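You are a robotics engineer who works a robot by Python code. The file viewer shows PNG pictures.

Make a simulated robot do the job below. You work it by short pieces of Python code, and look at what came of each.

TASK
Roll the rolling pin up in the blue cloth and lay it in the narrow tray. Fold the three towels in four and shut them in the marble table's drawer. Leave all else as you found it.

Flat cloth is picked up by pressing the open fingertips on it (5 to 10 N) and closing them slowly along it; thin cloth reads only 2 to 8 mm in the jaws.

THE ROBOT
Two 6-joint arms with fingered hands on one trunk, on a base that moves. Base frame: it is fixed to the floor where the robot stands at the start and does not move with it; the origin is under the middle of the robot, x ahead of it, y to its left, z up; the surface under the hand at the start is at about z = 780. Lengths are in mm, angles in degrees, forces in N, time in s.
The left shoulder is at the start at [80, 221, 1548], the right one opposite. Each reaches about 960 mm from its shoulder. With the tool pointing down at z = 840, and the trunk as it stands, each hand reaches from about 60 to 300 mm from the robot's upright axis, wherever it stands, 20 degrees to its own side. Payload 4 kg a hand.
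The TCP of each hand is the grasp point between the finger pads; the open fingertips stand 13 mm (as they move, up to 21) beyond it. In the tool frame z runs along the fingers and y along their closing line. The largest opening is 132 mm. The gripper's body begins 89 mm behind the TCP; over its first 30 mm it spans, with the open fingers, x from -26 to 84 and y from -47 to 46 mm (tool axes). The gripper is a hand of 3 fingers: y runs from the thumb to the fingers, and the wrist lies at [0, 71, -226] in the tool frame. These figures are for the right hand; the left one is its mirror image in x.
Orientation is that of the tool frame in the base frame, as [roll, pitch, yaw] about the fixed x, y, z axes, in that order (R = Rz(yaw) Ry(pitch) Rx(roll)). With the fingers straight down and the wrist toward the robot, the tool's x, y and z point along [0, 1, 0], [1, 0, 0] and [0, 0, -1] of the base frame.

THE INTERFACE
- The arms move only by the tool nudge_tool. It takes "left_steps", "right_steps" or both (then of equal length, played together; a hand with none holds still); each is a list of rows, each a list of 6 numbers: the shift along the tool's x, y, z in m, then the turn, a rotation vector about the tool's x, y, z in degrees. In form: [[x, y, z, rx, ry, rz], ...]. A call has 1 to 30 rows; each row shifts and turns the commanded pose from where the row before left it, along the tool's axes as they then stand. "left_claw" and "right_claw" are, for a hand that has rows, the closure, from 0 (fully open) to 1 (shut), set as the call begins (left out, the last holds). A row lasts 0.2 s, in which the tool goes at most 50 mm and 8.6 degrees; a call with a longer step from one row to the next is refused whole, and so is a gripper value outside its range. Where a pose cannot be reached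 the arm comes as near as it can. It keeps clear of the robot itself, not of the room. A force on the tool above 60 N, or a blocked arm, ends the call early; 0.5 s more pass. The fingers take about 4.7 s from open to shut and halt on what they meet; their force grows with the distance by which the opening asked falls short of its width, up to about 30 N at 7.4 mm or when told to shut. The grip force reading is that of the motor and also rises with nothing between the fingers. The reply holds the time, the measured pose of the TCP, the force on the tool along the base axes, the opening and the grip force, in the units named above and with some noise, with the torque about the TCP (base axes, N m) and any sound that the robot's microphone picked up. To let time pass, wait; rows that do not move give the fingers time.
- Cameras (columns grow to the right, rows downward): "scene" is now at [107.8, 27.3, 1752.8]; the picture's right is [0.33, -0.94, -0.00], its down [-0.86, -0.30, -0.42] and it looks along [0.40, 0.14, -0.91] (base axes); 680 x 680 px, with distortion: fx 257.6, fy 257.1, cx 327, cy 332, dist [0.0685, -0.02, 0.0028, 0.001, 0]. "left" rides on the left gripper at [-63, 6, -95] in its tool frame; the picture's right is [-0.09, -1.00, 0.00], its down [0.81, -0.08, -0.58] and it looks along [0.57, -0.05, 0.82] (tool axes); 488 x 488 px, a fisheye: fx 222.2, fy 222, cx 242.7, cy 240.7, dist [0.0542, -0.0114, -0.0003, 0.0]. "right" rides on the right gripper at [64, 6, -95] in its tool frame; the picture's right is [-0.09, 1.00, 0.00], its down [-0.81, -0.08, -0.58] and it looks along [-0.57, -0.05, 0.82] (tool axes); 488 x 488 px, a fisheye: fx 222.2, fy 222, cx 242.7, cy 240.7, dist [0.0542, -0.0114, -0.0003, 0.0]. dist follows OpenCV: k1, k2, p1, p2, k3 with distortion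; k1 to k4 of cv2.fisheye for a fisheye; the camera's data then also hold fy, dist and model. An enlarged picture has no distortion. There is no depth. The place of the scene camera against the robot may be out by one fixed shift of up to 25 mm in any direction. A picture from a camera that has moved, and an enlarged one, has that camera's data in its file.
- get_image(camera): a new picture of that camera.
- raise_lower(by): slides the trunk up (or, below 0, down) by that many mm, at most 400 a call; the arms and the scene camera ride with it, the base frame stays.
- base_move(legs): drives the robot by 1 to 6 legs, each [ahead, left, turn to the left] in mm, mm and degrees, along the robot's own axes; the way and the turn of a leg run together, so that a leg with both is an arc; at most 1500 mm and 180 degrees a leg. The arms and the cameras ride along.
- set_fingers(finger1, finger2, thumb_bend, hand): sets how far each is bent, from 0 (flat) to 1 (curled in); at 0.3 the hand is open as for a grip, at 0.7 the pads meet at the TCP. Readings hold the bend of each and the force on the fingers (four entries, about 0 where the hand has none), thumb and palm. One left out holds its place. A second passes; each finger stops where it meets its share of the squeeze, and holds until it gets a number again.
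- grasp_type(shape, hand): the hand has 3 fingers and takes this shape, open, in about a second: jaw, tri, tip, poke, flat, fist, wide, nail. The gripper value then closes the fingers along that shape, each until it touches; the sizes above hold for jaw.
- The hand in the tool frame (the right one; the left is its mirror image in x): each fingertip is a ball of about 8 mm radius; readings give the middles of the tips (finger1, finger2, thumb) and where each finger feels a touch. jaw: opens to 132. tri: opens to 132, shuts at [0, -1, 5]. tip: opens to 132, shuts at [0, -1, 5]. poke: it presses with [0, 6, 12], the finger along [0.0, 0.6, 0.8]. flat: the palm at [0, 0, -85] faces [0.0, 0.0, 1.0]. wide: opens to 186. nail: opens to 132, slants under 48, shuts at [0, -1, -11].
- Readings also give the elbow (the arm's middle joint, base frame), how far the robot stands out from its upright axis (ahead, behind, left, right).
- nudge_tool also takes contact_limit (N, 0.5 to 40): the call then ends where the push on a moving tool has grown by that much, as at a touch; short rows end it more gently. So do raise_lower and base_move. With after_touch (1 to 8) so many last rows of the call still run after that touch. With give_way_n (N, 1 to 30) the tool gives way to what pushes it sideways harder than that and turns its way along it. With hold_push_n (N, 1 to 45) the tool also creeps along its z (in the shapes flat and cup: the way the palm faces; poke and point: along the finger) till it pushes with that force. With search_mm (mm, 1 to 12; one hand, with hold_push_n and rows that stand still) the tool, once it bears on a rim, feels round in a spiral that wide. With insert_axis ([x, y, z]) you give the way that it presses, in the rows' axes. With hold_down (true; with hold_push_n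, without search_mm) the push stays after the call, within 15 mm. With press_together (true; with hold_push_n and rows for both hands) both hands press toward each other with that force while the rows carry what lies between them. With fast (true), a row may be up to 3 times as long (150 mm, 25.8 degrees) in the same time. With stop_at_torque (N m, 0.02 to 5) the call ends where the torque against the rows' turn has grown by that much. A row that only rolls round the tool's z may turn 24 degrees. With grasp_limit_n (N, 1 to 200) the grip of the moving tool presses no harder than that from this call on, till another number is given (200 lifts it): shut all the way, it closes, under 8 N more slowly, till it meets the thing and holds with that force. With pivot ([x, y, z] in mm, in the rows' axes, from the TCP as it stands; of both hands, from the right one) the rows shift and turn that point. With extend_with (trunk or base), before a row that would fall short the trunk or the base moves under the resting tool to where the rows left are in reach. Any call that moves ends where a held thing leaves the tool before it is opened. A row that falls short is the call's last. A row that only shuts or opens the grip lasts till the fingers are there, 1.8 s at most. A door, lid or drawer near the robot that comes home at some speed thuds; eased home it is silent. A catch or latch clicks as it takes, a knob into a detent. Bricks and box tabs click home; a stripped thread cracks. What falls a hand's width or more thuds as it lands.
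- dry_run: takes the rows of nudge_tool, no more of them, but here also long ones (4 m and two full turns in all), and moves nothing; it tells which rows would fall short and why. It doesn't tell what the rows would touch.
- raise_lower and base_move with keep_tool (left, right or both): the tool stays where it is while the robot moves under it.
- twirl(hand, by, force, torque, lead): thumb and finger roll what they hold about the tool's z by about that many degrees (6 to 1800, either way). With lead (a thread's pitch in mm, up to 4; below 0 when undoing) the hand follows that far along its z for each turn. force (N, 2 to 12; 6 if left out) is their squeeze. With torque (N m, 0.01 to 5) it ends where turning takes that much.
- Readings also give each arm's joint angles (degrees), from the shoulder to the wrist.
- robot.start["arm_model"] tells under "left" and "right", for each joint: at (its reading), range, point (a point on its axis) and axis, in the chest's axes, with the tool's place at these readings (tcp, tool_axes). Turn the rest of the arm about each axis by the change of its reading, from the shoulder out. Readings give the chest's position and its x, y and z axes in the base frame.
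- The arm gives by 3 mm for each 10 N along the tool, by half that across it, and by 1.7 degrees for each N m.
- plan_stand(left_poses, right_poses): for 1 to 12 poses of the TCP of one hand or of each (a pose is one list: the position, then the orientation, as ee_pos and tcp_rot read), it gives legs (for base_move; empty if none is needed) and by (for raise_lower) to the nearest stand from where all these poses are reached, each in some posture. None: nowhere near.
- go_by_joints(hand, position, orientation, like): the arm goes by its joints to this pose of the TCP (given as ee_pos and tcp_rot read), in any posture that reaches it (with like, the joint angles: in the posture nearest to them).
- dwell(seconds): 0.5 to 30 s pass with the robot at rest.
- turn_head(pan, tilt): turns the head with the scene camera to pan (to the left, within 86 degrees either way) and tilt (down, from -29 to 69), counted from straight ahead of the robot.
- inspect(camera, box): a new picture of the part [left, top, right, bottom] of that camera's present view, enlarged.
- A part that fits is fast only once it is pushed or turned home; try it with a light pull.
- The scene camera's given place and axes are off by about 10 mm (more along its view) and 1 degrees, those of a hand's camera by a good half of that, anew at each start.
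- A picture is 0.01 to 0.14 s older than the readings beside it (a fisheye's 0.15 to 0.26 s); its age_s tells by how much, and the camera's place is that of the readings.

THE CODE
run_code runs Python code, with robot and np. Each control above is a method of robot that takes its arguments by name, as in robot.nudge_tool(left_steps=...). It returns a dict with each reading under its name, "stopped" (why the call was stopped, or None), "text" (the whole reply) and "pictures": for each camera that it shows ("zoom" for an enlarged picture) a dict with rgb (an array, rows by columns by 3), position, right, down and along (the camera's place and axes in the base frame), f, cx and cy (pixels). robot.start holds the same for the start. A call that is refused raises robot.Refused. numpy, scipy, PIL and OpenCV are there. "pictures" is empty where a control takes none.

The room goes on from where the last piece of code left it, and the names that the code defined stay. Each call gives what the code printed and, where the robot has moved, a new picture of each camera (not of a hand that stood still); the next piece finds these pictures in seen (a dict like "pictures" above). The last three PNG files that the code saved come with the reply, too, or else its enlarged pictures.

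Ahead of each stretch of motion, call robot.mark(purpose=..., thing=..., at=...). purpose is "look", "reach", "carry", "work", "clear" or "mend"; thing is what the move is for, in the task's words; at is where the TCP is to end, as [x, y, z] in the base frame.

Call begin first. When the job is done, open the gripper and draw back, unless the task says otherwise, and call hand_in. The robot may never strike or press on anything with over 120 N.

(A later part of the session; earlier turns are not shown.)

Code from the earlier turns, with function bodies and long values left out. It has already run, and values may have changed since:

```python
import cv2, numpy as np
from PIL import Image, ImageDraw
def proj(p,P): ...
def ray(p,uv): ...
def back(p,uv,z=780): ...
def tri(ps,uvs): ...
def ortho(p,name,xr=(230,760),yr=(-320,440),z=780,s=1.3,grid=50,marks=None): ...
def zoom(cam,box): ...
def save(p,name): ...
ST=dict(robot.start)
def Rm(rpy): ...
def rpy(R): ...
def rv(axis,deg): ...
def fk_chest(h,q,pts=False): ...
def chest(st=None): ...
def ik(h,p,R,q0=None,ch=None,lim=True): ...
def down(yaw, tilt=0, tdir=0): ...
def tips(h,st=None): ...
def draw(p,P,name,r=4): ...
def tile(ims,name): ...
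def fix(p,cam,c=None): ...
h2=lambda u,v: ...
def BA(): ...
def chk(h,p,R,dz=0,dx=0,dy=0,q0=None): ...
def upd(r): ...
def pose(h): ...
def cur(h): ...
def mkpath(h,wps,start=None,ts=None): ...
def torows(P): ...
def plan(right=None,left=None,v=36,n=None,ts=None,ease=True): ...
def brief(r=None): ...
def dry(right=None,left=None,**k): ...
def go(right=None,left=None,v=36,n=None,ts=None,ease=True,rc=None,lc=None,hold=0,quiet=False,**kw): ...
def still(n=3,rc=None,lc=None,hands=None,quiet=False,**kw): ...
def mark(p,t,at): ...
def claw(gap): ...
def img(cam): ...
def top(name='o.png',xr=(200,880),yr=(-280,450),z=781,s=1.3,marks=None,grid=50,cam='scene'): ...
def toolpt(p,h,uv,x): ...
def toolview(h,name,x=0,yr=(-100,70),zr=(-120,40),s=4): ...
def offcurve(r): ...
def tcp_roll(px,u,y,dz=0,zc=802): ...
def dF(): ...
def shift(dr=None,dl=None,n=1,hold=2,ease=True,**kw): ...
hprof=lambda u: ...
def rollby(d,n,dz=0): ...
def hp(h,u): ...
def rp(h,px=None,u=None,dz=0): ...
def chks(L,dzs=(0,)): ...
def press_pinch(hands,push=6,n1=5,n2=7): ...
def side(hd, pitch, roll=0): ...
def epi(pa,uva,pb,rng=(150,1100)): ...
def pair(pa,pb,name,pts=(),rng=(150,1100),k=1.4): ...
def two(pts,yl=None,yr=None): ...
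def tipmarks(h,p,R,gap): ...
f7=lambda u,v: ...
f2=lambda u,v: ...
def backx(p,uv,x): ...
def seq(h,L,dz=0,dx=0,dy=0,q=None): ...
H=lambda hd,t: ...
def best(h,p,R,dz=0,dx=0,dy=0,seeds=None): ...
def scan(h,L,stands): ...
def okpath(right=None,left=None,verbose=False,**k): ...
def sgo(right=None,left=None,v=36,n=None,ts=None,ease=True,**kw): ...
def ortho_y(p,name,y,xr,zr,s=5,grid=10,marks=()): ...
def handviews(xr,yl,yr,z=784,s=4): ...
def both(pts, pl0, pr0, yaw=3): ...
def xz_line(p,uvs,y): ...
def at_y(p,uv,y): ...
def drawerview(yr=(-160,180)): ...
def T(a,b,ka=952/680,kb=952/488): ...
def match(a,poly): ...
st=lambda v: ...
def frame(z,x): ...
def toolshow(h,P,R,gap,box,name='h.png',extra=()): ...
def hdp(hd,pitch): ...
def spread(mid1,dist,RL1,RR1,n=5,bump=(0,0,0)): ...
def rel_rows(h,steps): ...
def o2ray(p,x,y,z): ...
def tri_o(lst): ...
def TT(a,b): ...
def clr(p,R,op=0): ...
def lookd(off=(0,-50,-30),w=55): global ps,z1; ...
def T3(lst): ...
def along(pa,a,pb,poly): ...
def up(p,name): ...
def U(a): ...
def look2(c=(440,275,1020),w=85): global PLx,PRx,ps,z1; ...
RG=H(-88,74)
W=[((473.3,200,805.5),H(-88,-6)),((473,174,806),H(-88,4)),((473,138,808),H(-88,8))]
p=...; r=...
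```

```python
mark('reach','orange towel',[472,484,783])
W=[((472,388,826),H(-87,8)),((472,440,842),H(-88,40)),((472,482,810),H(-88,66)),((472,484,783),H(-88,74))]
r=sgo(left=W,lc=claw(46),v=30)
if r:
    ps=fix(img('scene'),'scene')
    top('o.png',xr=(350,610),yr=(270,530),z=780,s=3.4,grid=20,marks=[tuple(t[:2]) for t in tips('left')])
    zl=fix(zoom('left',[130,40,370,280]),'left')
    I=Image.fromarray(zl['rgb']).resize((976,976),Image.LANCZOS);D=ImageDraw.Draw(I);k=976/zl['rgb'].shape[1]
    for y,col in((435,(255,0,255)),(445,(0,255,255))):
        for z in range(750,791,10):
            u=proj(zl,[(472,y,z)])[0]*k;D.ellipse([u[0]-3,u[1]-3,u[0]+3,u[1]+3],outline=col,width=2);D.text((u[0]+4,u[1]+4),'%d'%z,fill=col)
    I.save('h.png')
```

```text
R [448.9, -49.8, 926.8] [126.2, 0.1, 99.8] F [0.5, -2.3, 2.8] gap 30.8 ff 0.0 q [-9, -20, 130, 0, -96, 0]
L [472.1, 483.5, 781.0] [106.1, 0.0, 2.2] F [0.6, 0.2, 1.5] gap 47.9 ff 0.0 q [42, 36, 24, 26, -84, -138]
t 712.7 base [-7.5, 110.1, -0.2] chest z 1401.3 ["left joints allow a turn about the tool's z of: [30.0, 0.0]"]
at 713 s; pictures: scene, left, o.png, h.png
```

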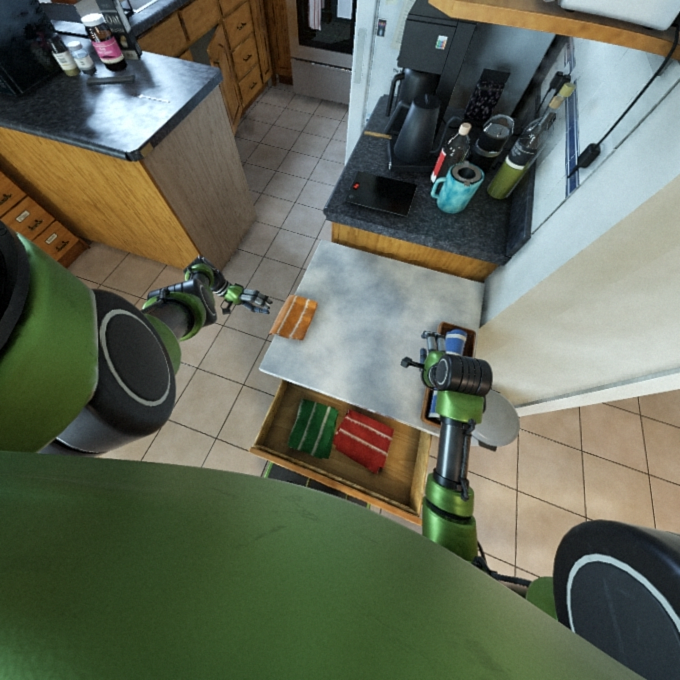

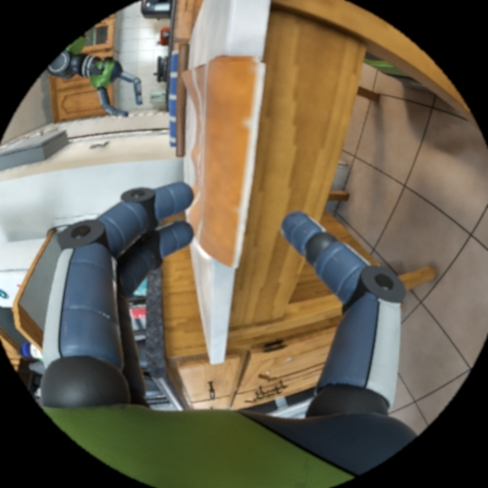

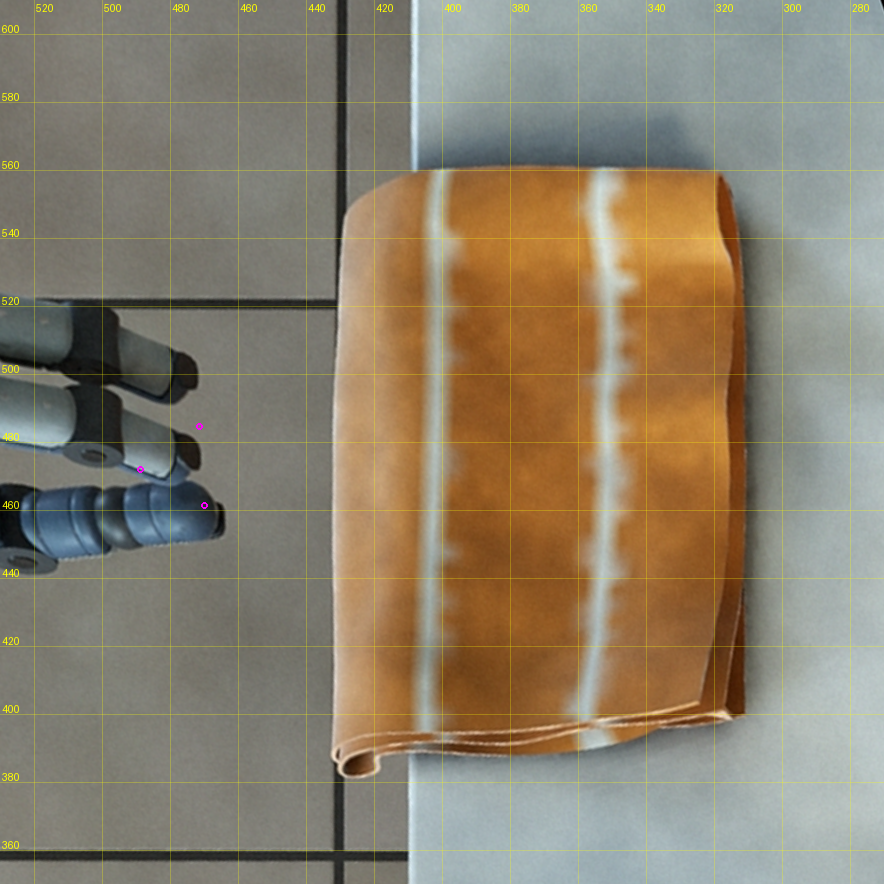

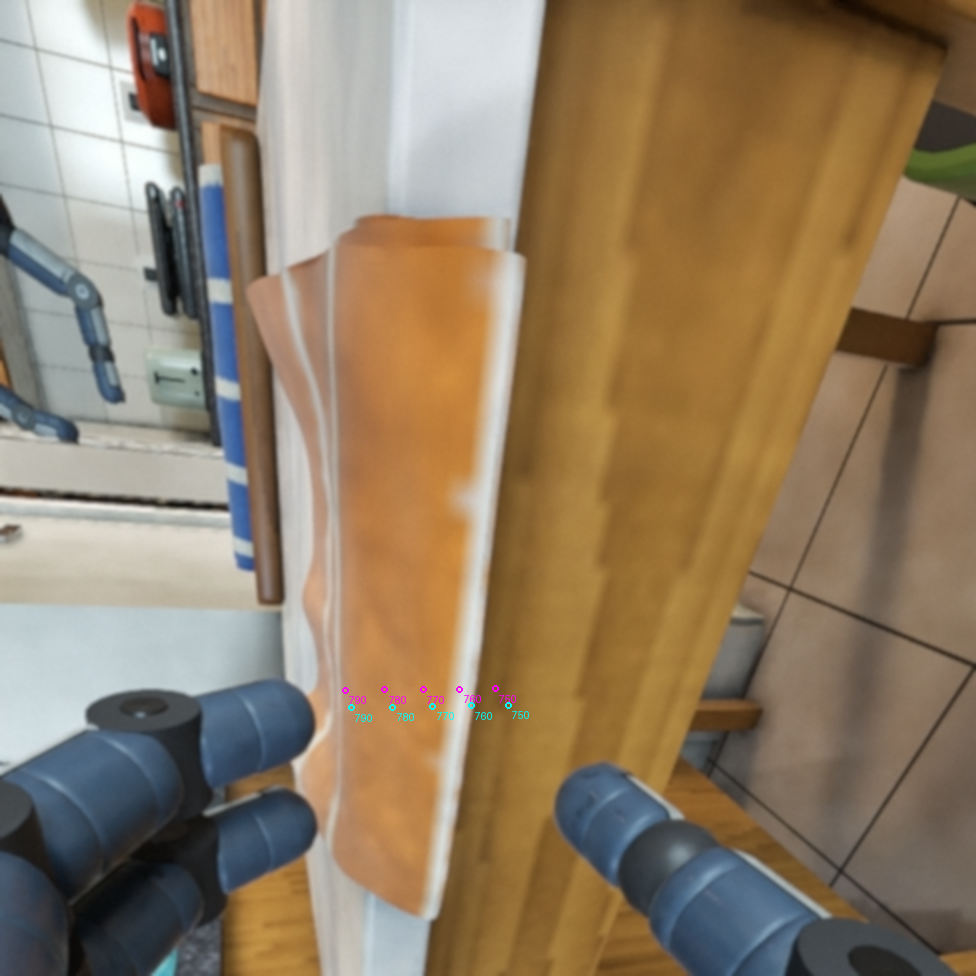

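```python
mark('reach','orange towel',[473,428,786])
r=sgo(left=[((473,450,774),RG),((473,417,774),RG),((473,417,784),RG),((473,420,794),RG)],ts=[.3,.6,.8,1.],n=11,hold=1)
print(tips('left'))
rows=rel_rows('left',[[0,0,0]]+[[0,1.0,-.9]]*8+[[0,0,0]]*3)
r=upd(robot.nudge_tool(left_steps=rows,left_claw=1.0,grasp_limit_n=13));brief(r);print(tips('left'),ST['left_fingertips'])
zl=fix(zoom('left',[150,100,370,320]),'left');up(zl,'h.png')
top('o.png',xr=(350,610),yr=(270,530),z=783,s=3.4,grid=20,marks=[tuple(t[:2]) for t in tips('left')])
```

```text
R [449.0, -50.0, 926.8] [126.2, 0.1, 99.8] F [0.5, -2.5, 2.6] gap 30.8 ff 0.0 q [-9, -20, 130, 0, -96, 0]
L [473.5, 419.9, 794.7] [105.8, -0.1, 1.7] F [0.0, -0.1, 0.9] gap 47.9 ff 0.1 q [36, 22, 50, 28, -93, -128]
t 715.3 base [-7.5, 110.1, -0.2] chest z 1401.3 ["left joints allow a turn about the tool's z of: [40.0, -40.0]"]
[[462.4 406.5 823.2]
 [485.7 407.6 823.2]
 [473.3 425.  762.4]]
R [448.8, -50.3, 926.8] [126.2, 0.0, 99.8] F [0.6, -1.7, 2.9] gap 30.8 ff 0.0 q [-9, -20, 130, 0, -96, 0]
L [473.2, 427.0, 789.8] [105.5, -0.2, 1.6] F [0.5, -1.3, 7.1] gap 0.0 ff 12.8 q [37, 24, 46, 28, -91, -130]
t 720.5 base [-7.5, 110.2, -0.2] chest z 1401.3 ["left joints allow a turn about the tool's z of: [40.0, -30.0]"]
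[[461.3 419.1 793.9]
 [485.1 419.  792.8]
 [473.7 425.6 778.1]] [[-12.1, 6.0, 6.2], [11.7, 5.1, 7.2], [0.4, -10.9, 4.5]]
at 721 s; pictures: scene, left, h.png, o.png
```

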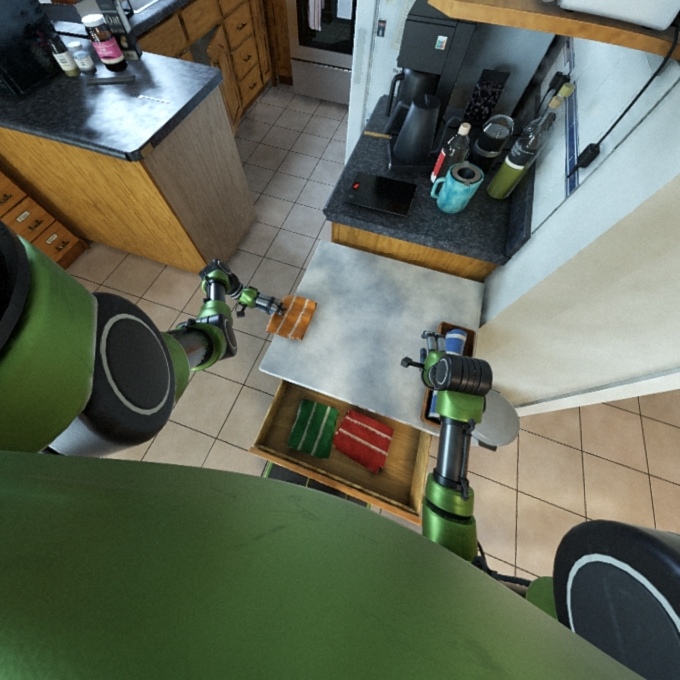

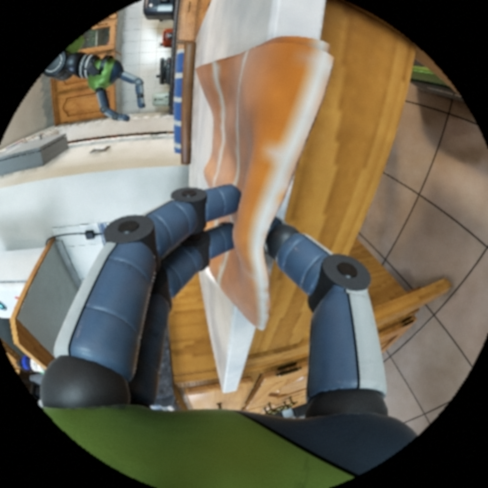

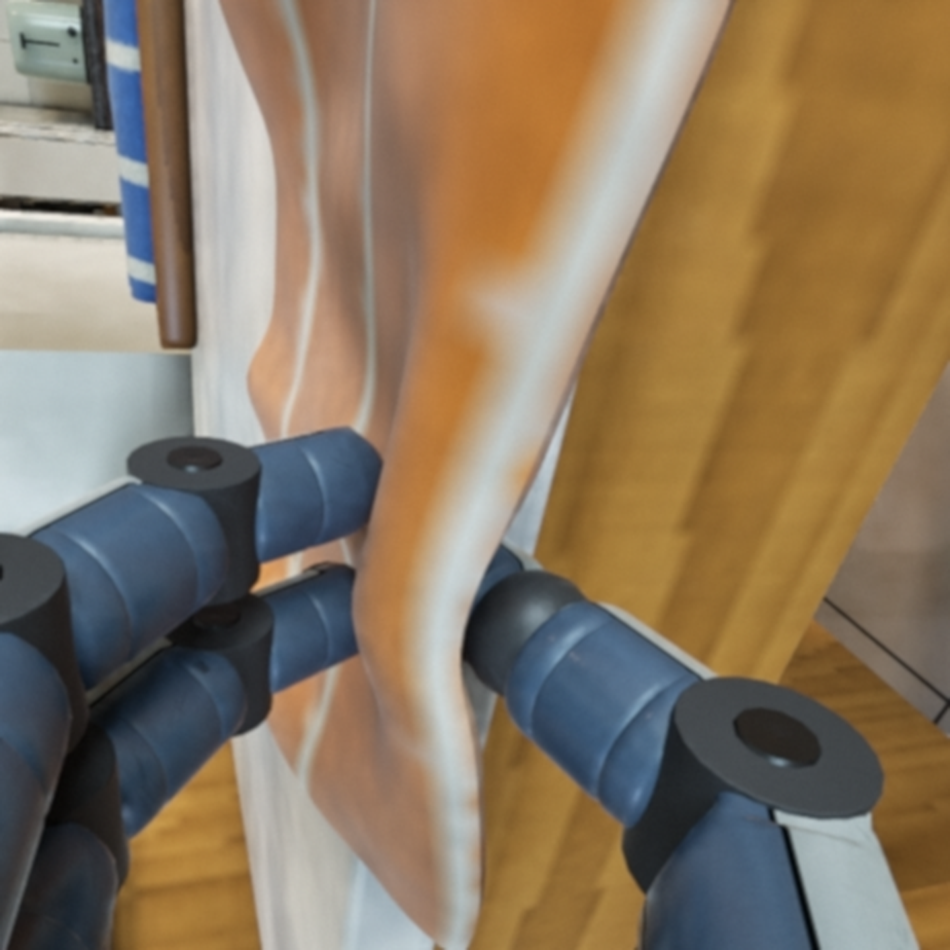

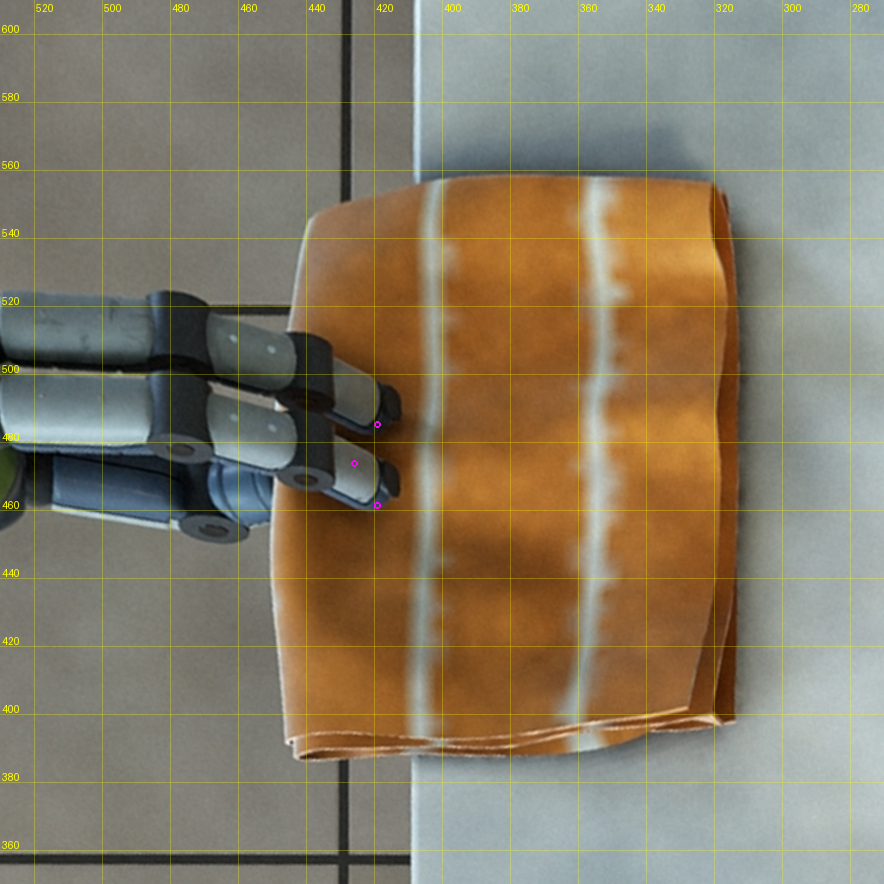

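```python
SW=[(158,-95,840,46),(158,-85,803,46),(160,-55,778,46),(165,-10,746,44),(170,35,714,38),(173,72,690,32)]
L={str(i):((x,y,z),H(-90,t)) for i,(x,y,z,t) in enumerate(SW)}
L['s']=((200,50,965),H(-90,46))
scan('left',L,[(120,-130,0),(120,-130,-60),(120,-170,-40)])
print(okpath(left=[((473,420,822),H(-88,68)),((470,385,868),H(-88,57)),((450,345,892),H(-88,47))],verbose=True))
```

```text
stand dz,dx,dy (120, -130, 0)
   0      [-55.   2.  78.   4. -74. -36.] 0
   1      [-54.   3.  70.   4. -68. -37.] 0
   2      [-51.   1.  67.   4. -64. -41.] 0
   3      [-46.  -0.  63.   3. -60. -46.] 0
   4      [-42.   0.  58.  -2. -60. -47.] 0
   5      [-40.   1.  53.  -7. -60. -46.] 0
   s      [-32. -11. 112.   5. -97. -57.] 0
stand dz,dx,dy (120, -130, -60)
   0      [-49.  -6.  86.   4. -75. -42.] 0
   1      [-48.  -5.  78.   4. -69. -44.] 0
   2      [-44.  -6.  75.   5. -65. -48.] 0
   3      [-38.  -7.  70.   4. -61. -54.] 0
   4      [-33.  -6.  64.  -2. -60. -56.] 0
   5      [-30.  -4.  60.  -8. -60. -55.] 0
   s      [-22. -16. 116.   6. -98. -67.] 0
stand dz,dx,dy (120, -170, -40)
   0      [-46.   1.  79.   4. -75. -45.] 0
   1      [-45.   2.  71.   5. -69. -46.] 0
   2      [-42.   1.  68.   5. -64. -50.] 0
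   3      [-36.   0.  63.   4. -61. -56.] 0
   4      [-32.   1.  57.  -2. -59. -57.] 0
   5      [-30.   3.  51.  -8. -59. -56.] 0
   s      [-23.  -9. 110.   6. -99. -66.] 0
7 rows: every row is in reach
left fingertips at the last pose, as now bent (base frame): [[439.0, 336.0, 890.0], [463.0, 337.0, 888.0], [450.0, 349.0, 878.0]]
True
at 721 s; pictures: scene
```

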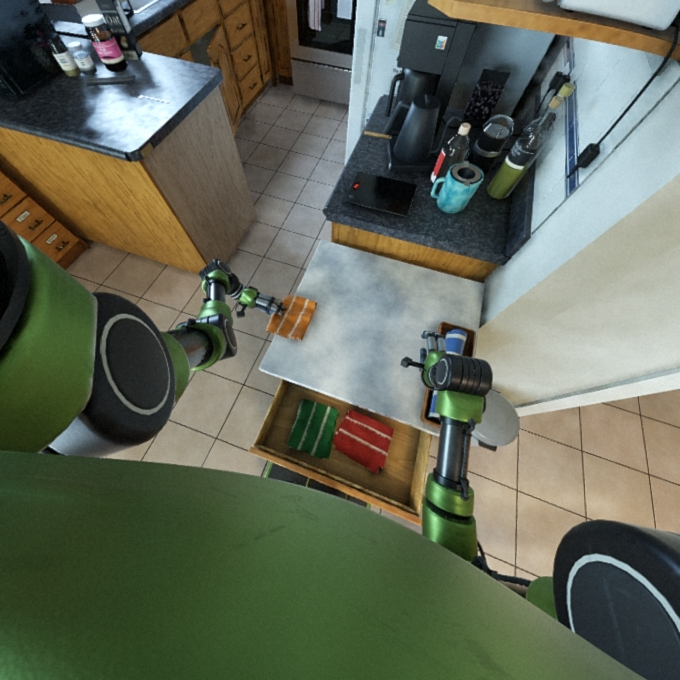

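```python
mark('carry','orange towel',[173,72,690])
W=[((473,420,822),H(-88,68)),((470,385,868),H(-88,57)),((450,345,892),H(-88,47))]
WR=[((452,-90,945),down(5,55,5)),((456,-135,965),down(2,60,2)),((460,-180,985),down(0,64,0))]
r=sgo(left=W,right=WR,v=22)
if r:
    r=upd(robot.raise_lower(by=121));brief(r)
    print(ST['left_fingertips'])
    lookd(off=(0,0,-50))
```

```text
R [460.1, -180.2, 985.2] [116.1, 0.1, 89.8] F [0.1, -2.4, 3.3] gap 30.8 ff 0.0 q [17, -21, 136, 7, -92, -16]
L [450.2, 344.8, 889.8] [133.5, 0.0, 2.6] F [0.0, 0.1, 0.4] gap 0.0 ff 13.3 q [20, 3, 105, 7, -110, -105]
t 722.8 base [-7.5, 110.1, -0.2] chest z 1401.3 ["left joints allow a turn about the tool's z of: [70.0, -10.0]", "right joints allow a turn about the tool's z of: [90.0, -140.0]"]
R [460.2, -180.5, 1105.1] [116.1, 0.1, 89.8] F [0.4, -2.5, 3.2] gap 30.8 ff 0.1 q [17, -21, 136, 7, -92, -16]
L [450.9, 344.4, 1009.5] [133.4, 0.1, 2.5] F [-0.2, 0.6, 0.6] gap 0.0 ff 13.0 q [20, 3, 105, 7, -109, -105]
t 725.0 base [-7.5, 110.1, -0.2] chest z 1522.0 []
[[-12.0, 5.4, 5.2], [12.2, 3.4, 7.3], [-0.2, -10.0, 5.5]]
at 727 s; pictures: scene, right, left, z.png, h.png
```

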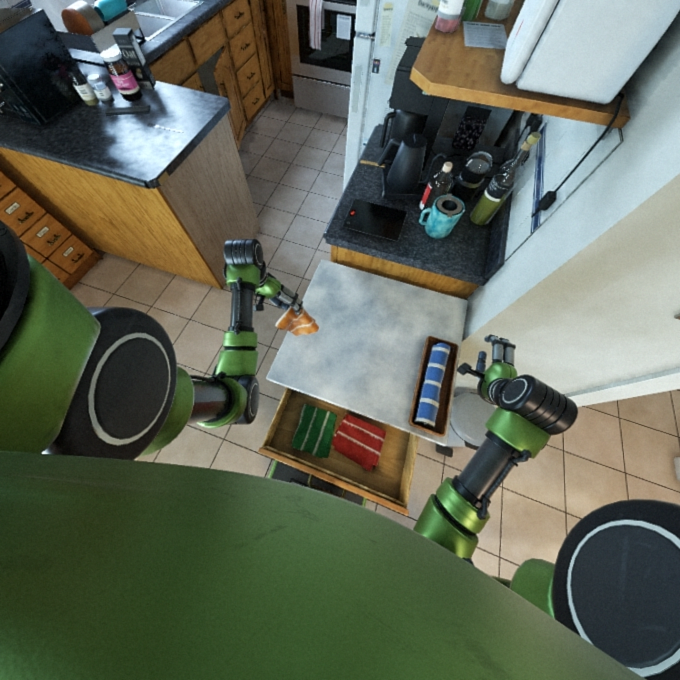

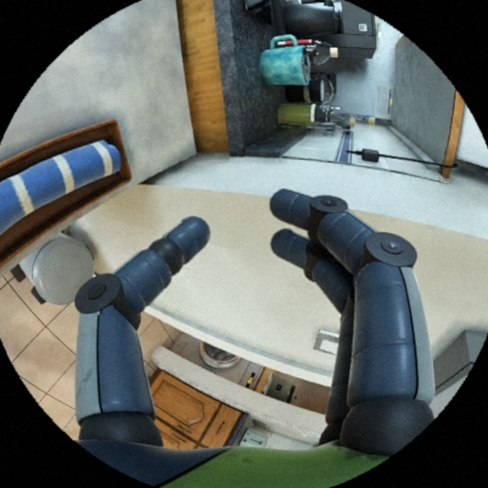

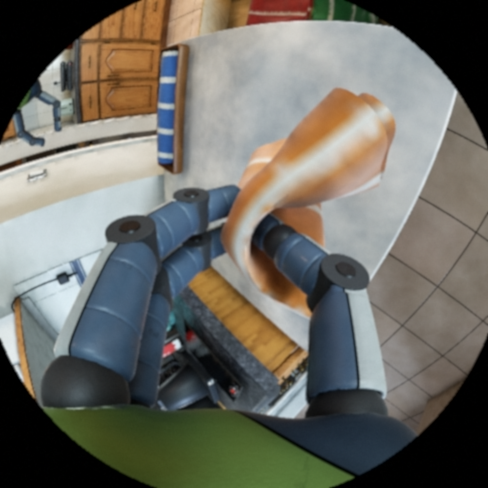

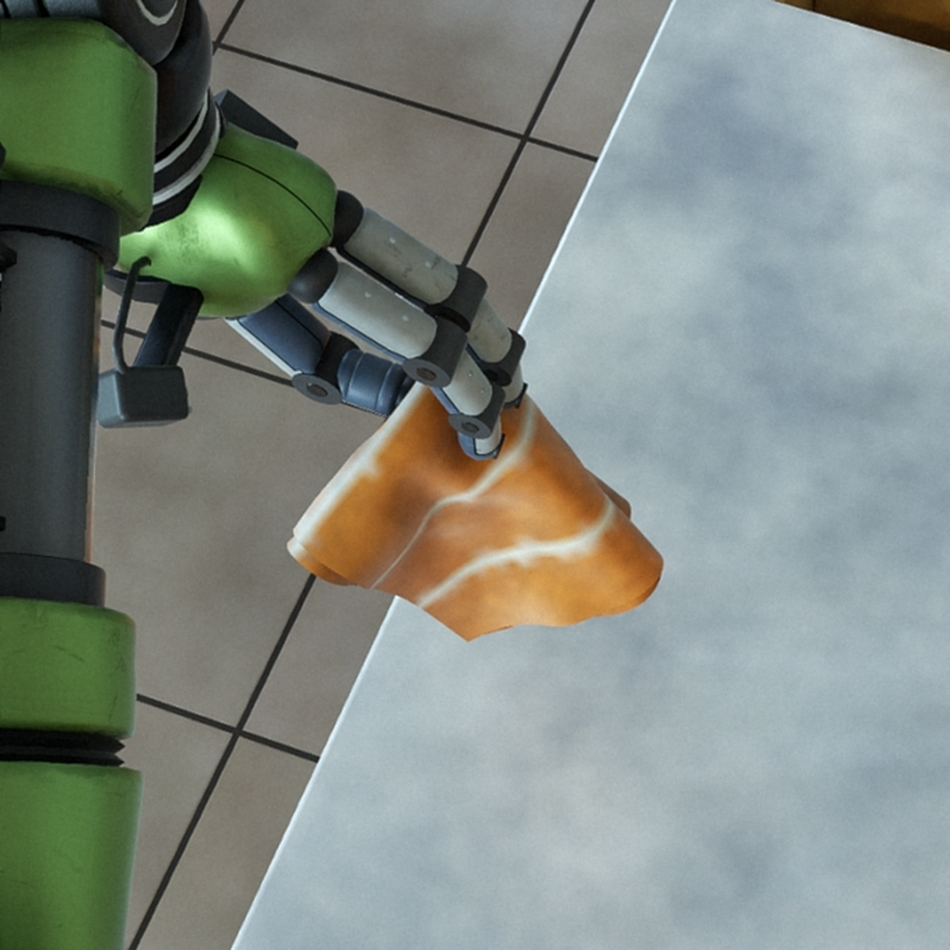

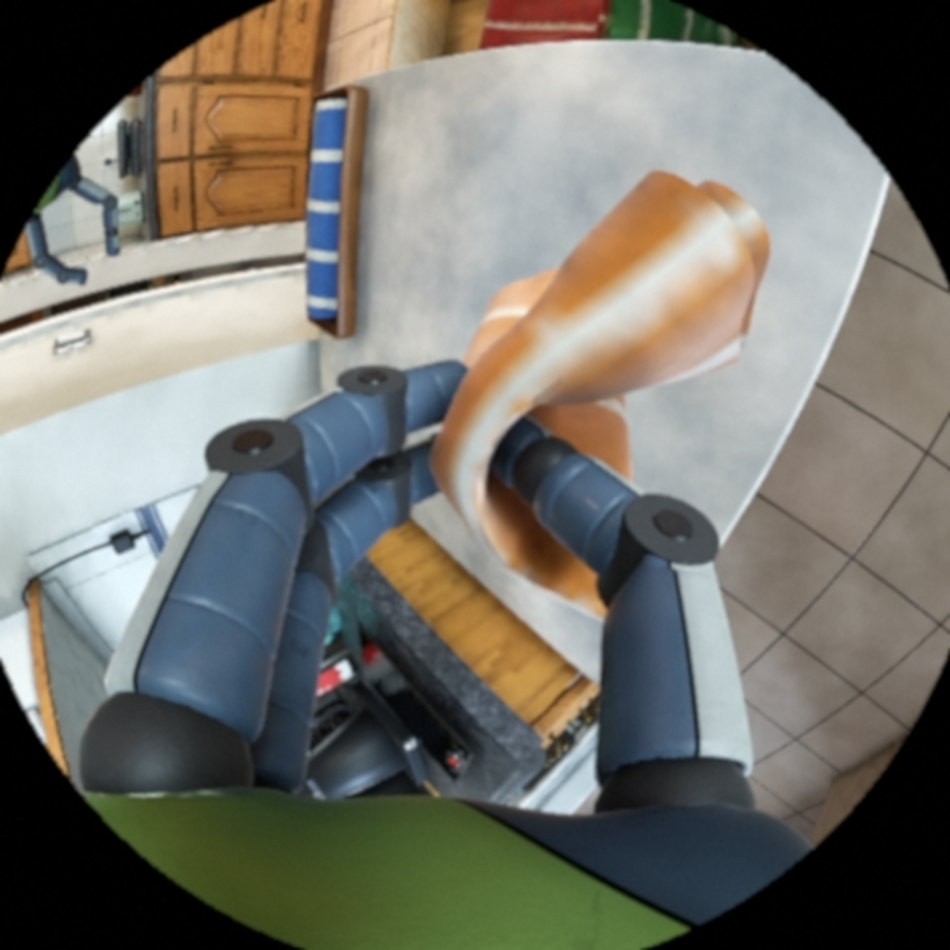

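```python
r=upd(robot.base_move(legs=[[-130,0,0]]));brief(r)
W=[((215,150,975),H(-90,44)),((165,-40,930),H(-90,40)),((160,-92,860),H(-90,36)),((160,-92,800),H(-90,34))]
r=sgo(left=W,v=30,hold=2)
lookd(off=(0,-10,-60))
```

```text
R [332.2, -179.2, 1105.1] [116.2, 0.1, 90.0] F [0.3, -2.5, 3.4] gap 30.8 ff 0.1 q [17, -21, 136, 7, -92, -15]
L [321.5, 345.8, 1010.4] [133.4, 0.1, 2.7] F [-0.2, 0.2, 0.4] gap 0.0 ff 13.1 q [20, 3, 105, 7, -110, -105]
t 730.9 base [-137.1, 108.0, -0.1] chest z 1521.8 []
R [330.5, -180.3, 1105.4] [116.2, 0.1, 89.9] F [0.0, -2.6, 3.8] gap 30.8 ff 0.2 q [17, -21, 136, 7, -92, -15]
L [158.9, -92.2, 799.5] [145.9, 0.1, -0.2] F [-0.7, 0.2, 0.2] gap 0.0 ff 12.6 q [-58, 9, 65, -3, -79, -31]
t 737.0 base [-137.2, 108.0, -0.1] chest z 1521.9 ["left joints allow a turn about the tool's z of: [120.0, -220.0]"]
at 737 s; pictures: scene, right, left, z.png, h.png
```

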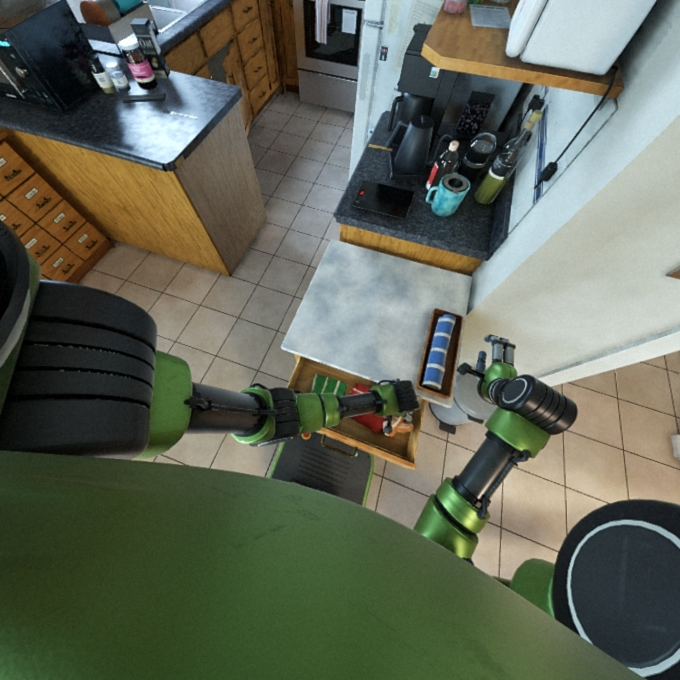

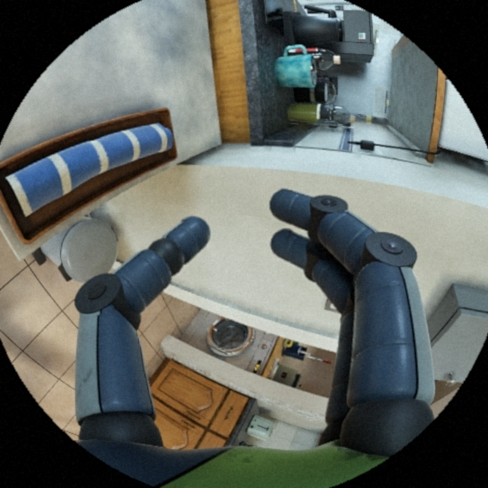

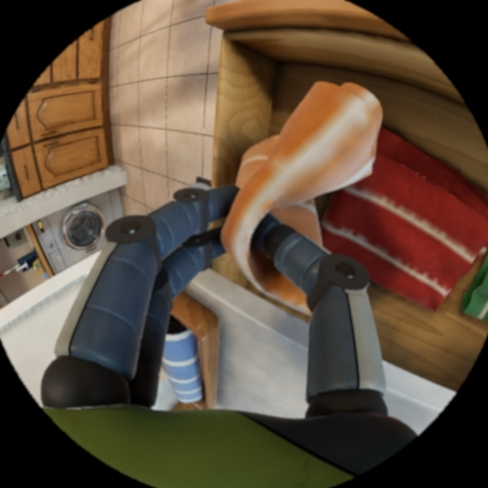

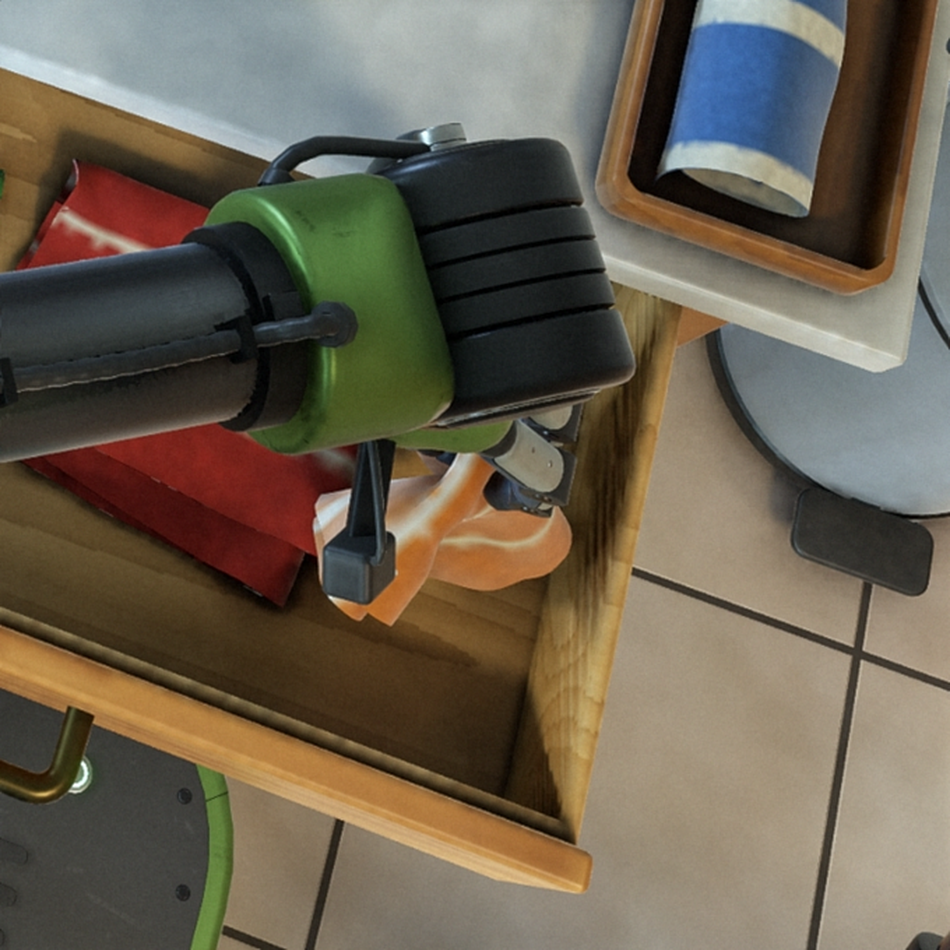

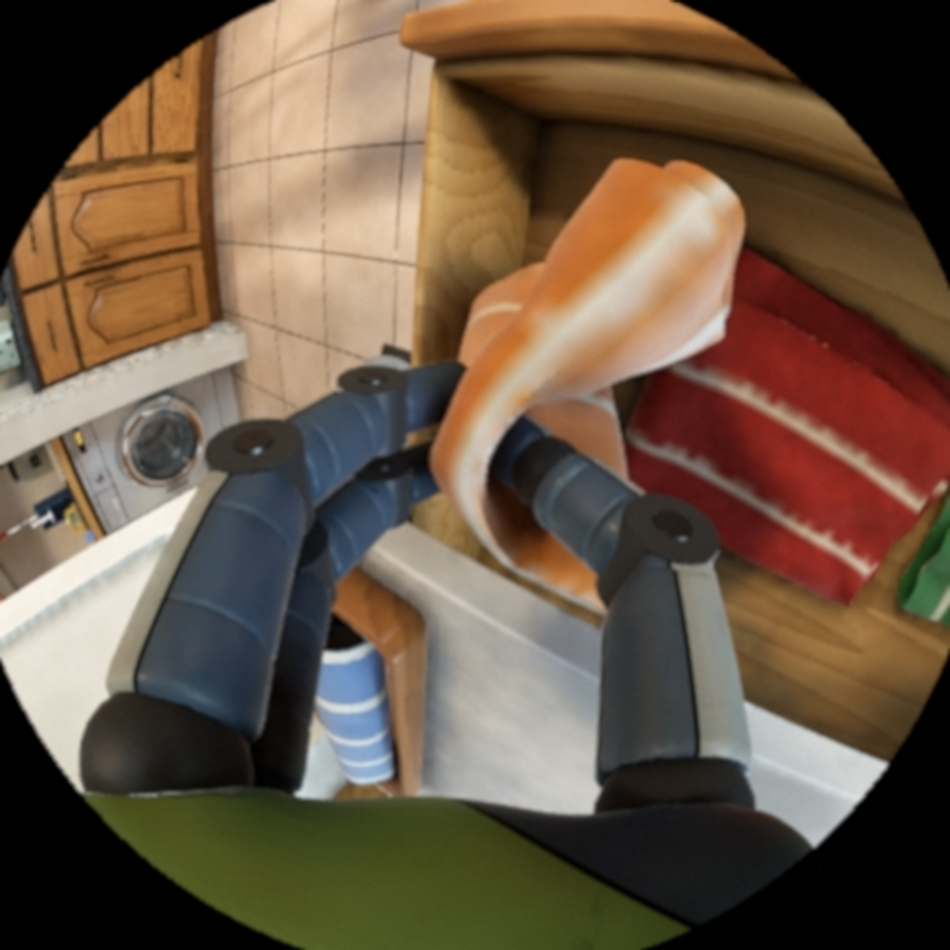

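```python
W=[((160,-62,786),H(-90,37)),((162,-15,762),H(-90,42)),((166,35,738),H(-90,45))]
r=sgo(left=W,v=14,hold=1)
lookd(off=(0,-50,-50))
```

```text
R [330.4, -179.8, 1105.6] [116.1, 0.1, 89.9] F [0.1, -2.2, 3.8] gap 30.8 ff 0.0 q [17, -21, 136, 7, -92, -15]
L [165.5, 35.9, 739.2] [135.4, -0.1, 0.2] F [-0.3, 0.0, 1.0] gap 0.0 ff 12.9 q [-40, -5, 67, 4, -59, -52]
t 740.5 base [-137.2, 108.0, -0.1] chest z 1521.9 ["left joints allow a turn about the tool's z of: [70.0, -260.0]"]
at 741 s; pictures: scene, left, z.png, h.png
```

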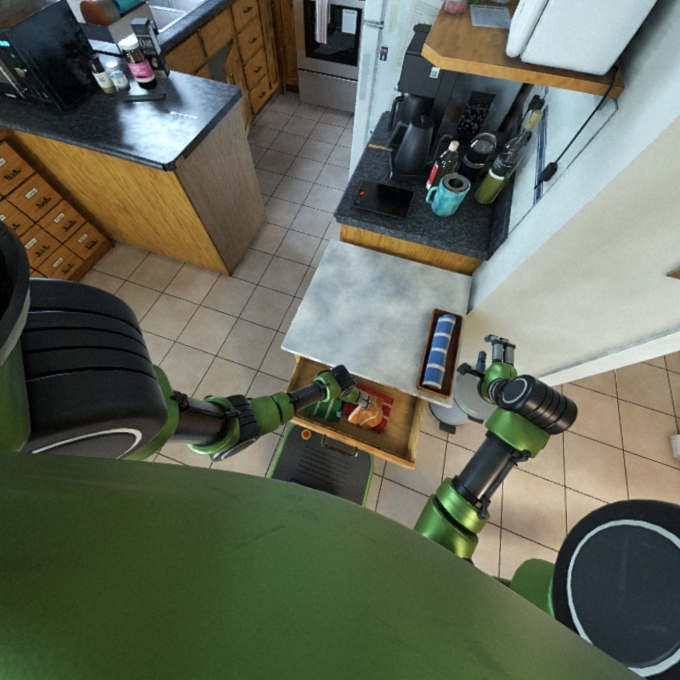

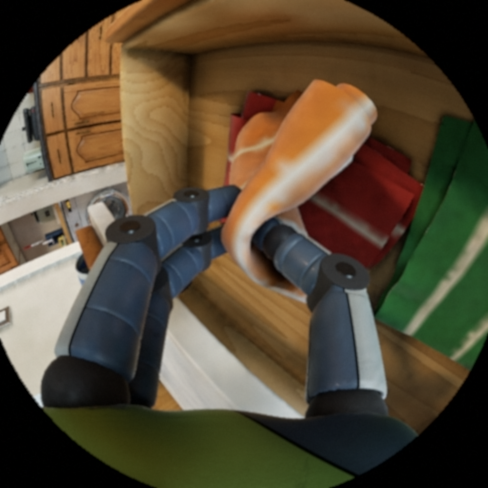

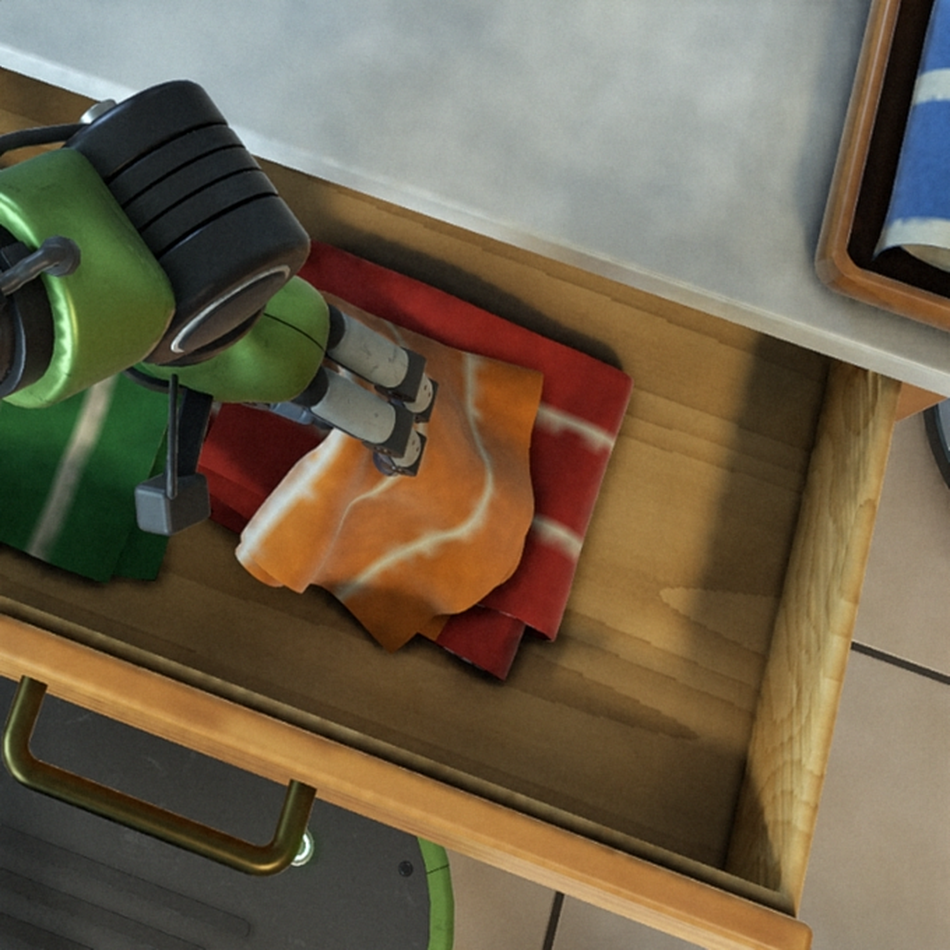

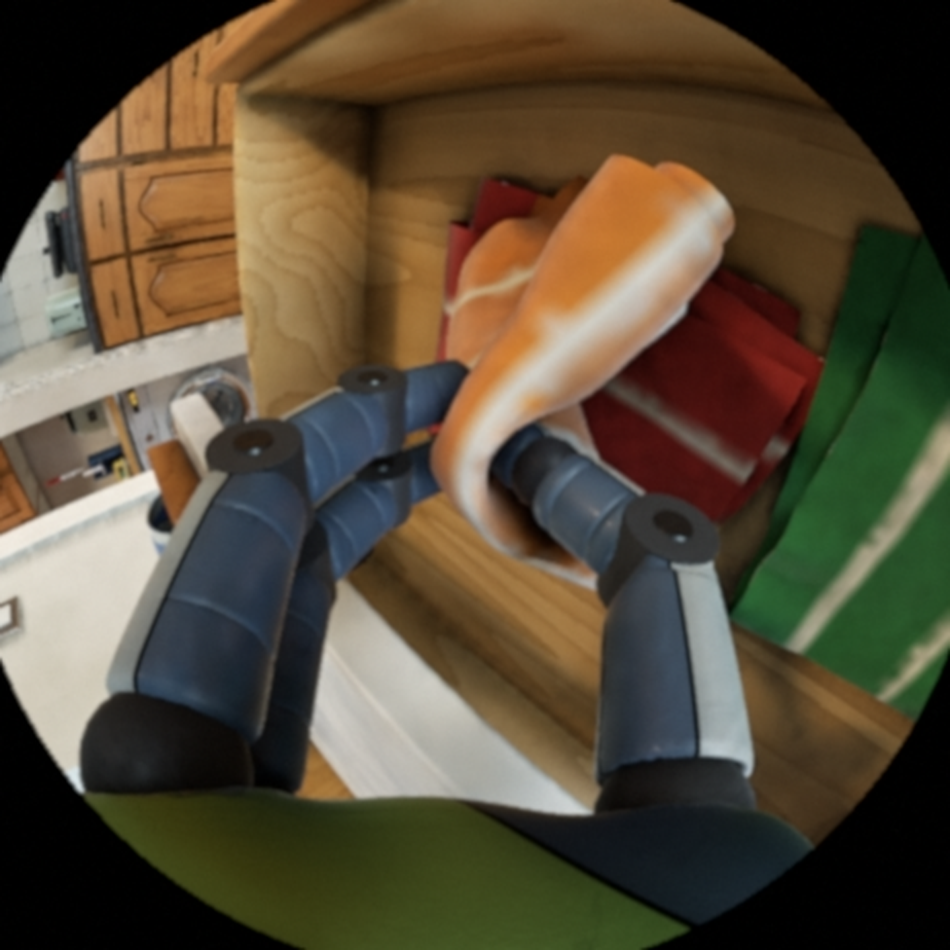

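```python
W=[((169,62,717),H(-90,44)),((172,84,697),H(-90,42))]
r=sgo(left=W,v=10,hold=1)
lookd(off=(0,-50,-25))
```

```text
R [330.4, -179.8, 1105.6] [116.1, 0.1, 89.9] F [-0.3, -2.3, 3.7] gap 30.8 ff 0.1 q [17, -21, 136, 7, -92, -15]
L [172.1, 84.7, 696.4] [137.8, -0.1, 0.2] F [-0.2, -0.7, 0.5] gap 0.0 ff 13.2 q [-32, -3, 56, 2, -52, -59]
t 743.2 base [-137.2, 108.0, -0.1] chest z 1521.9 ["left joints allow a turn about the tool's z of: [60.0, -80.0]"]
at 743 s; pictures: scene, left, z.png, h.png
```

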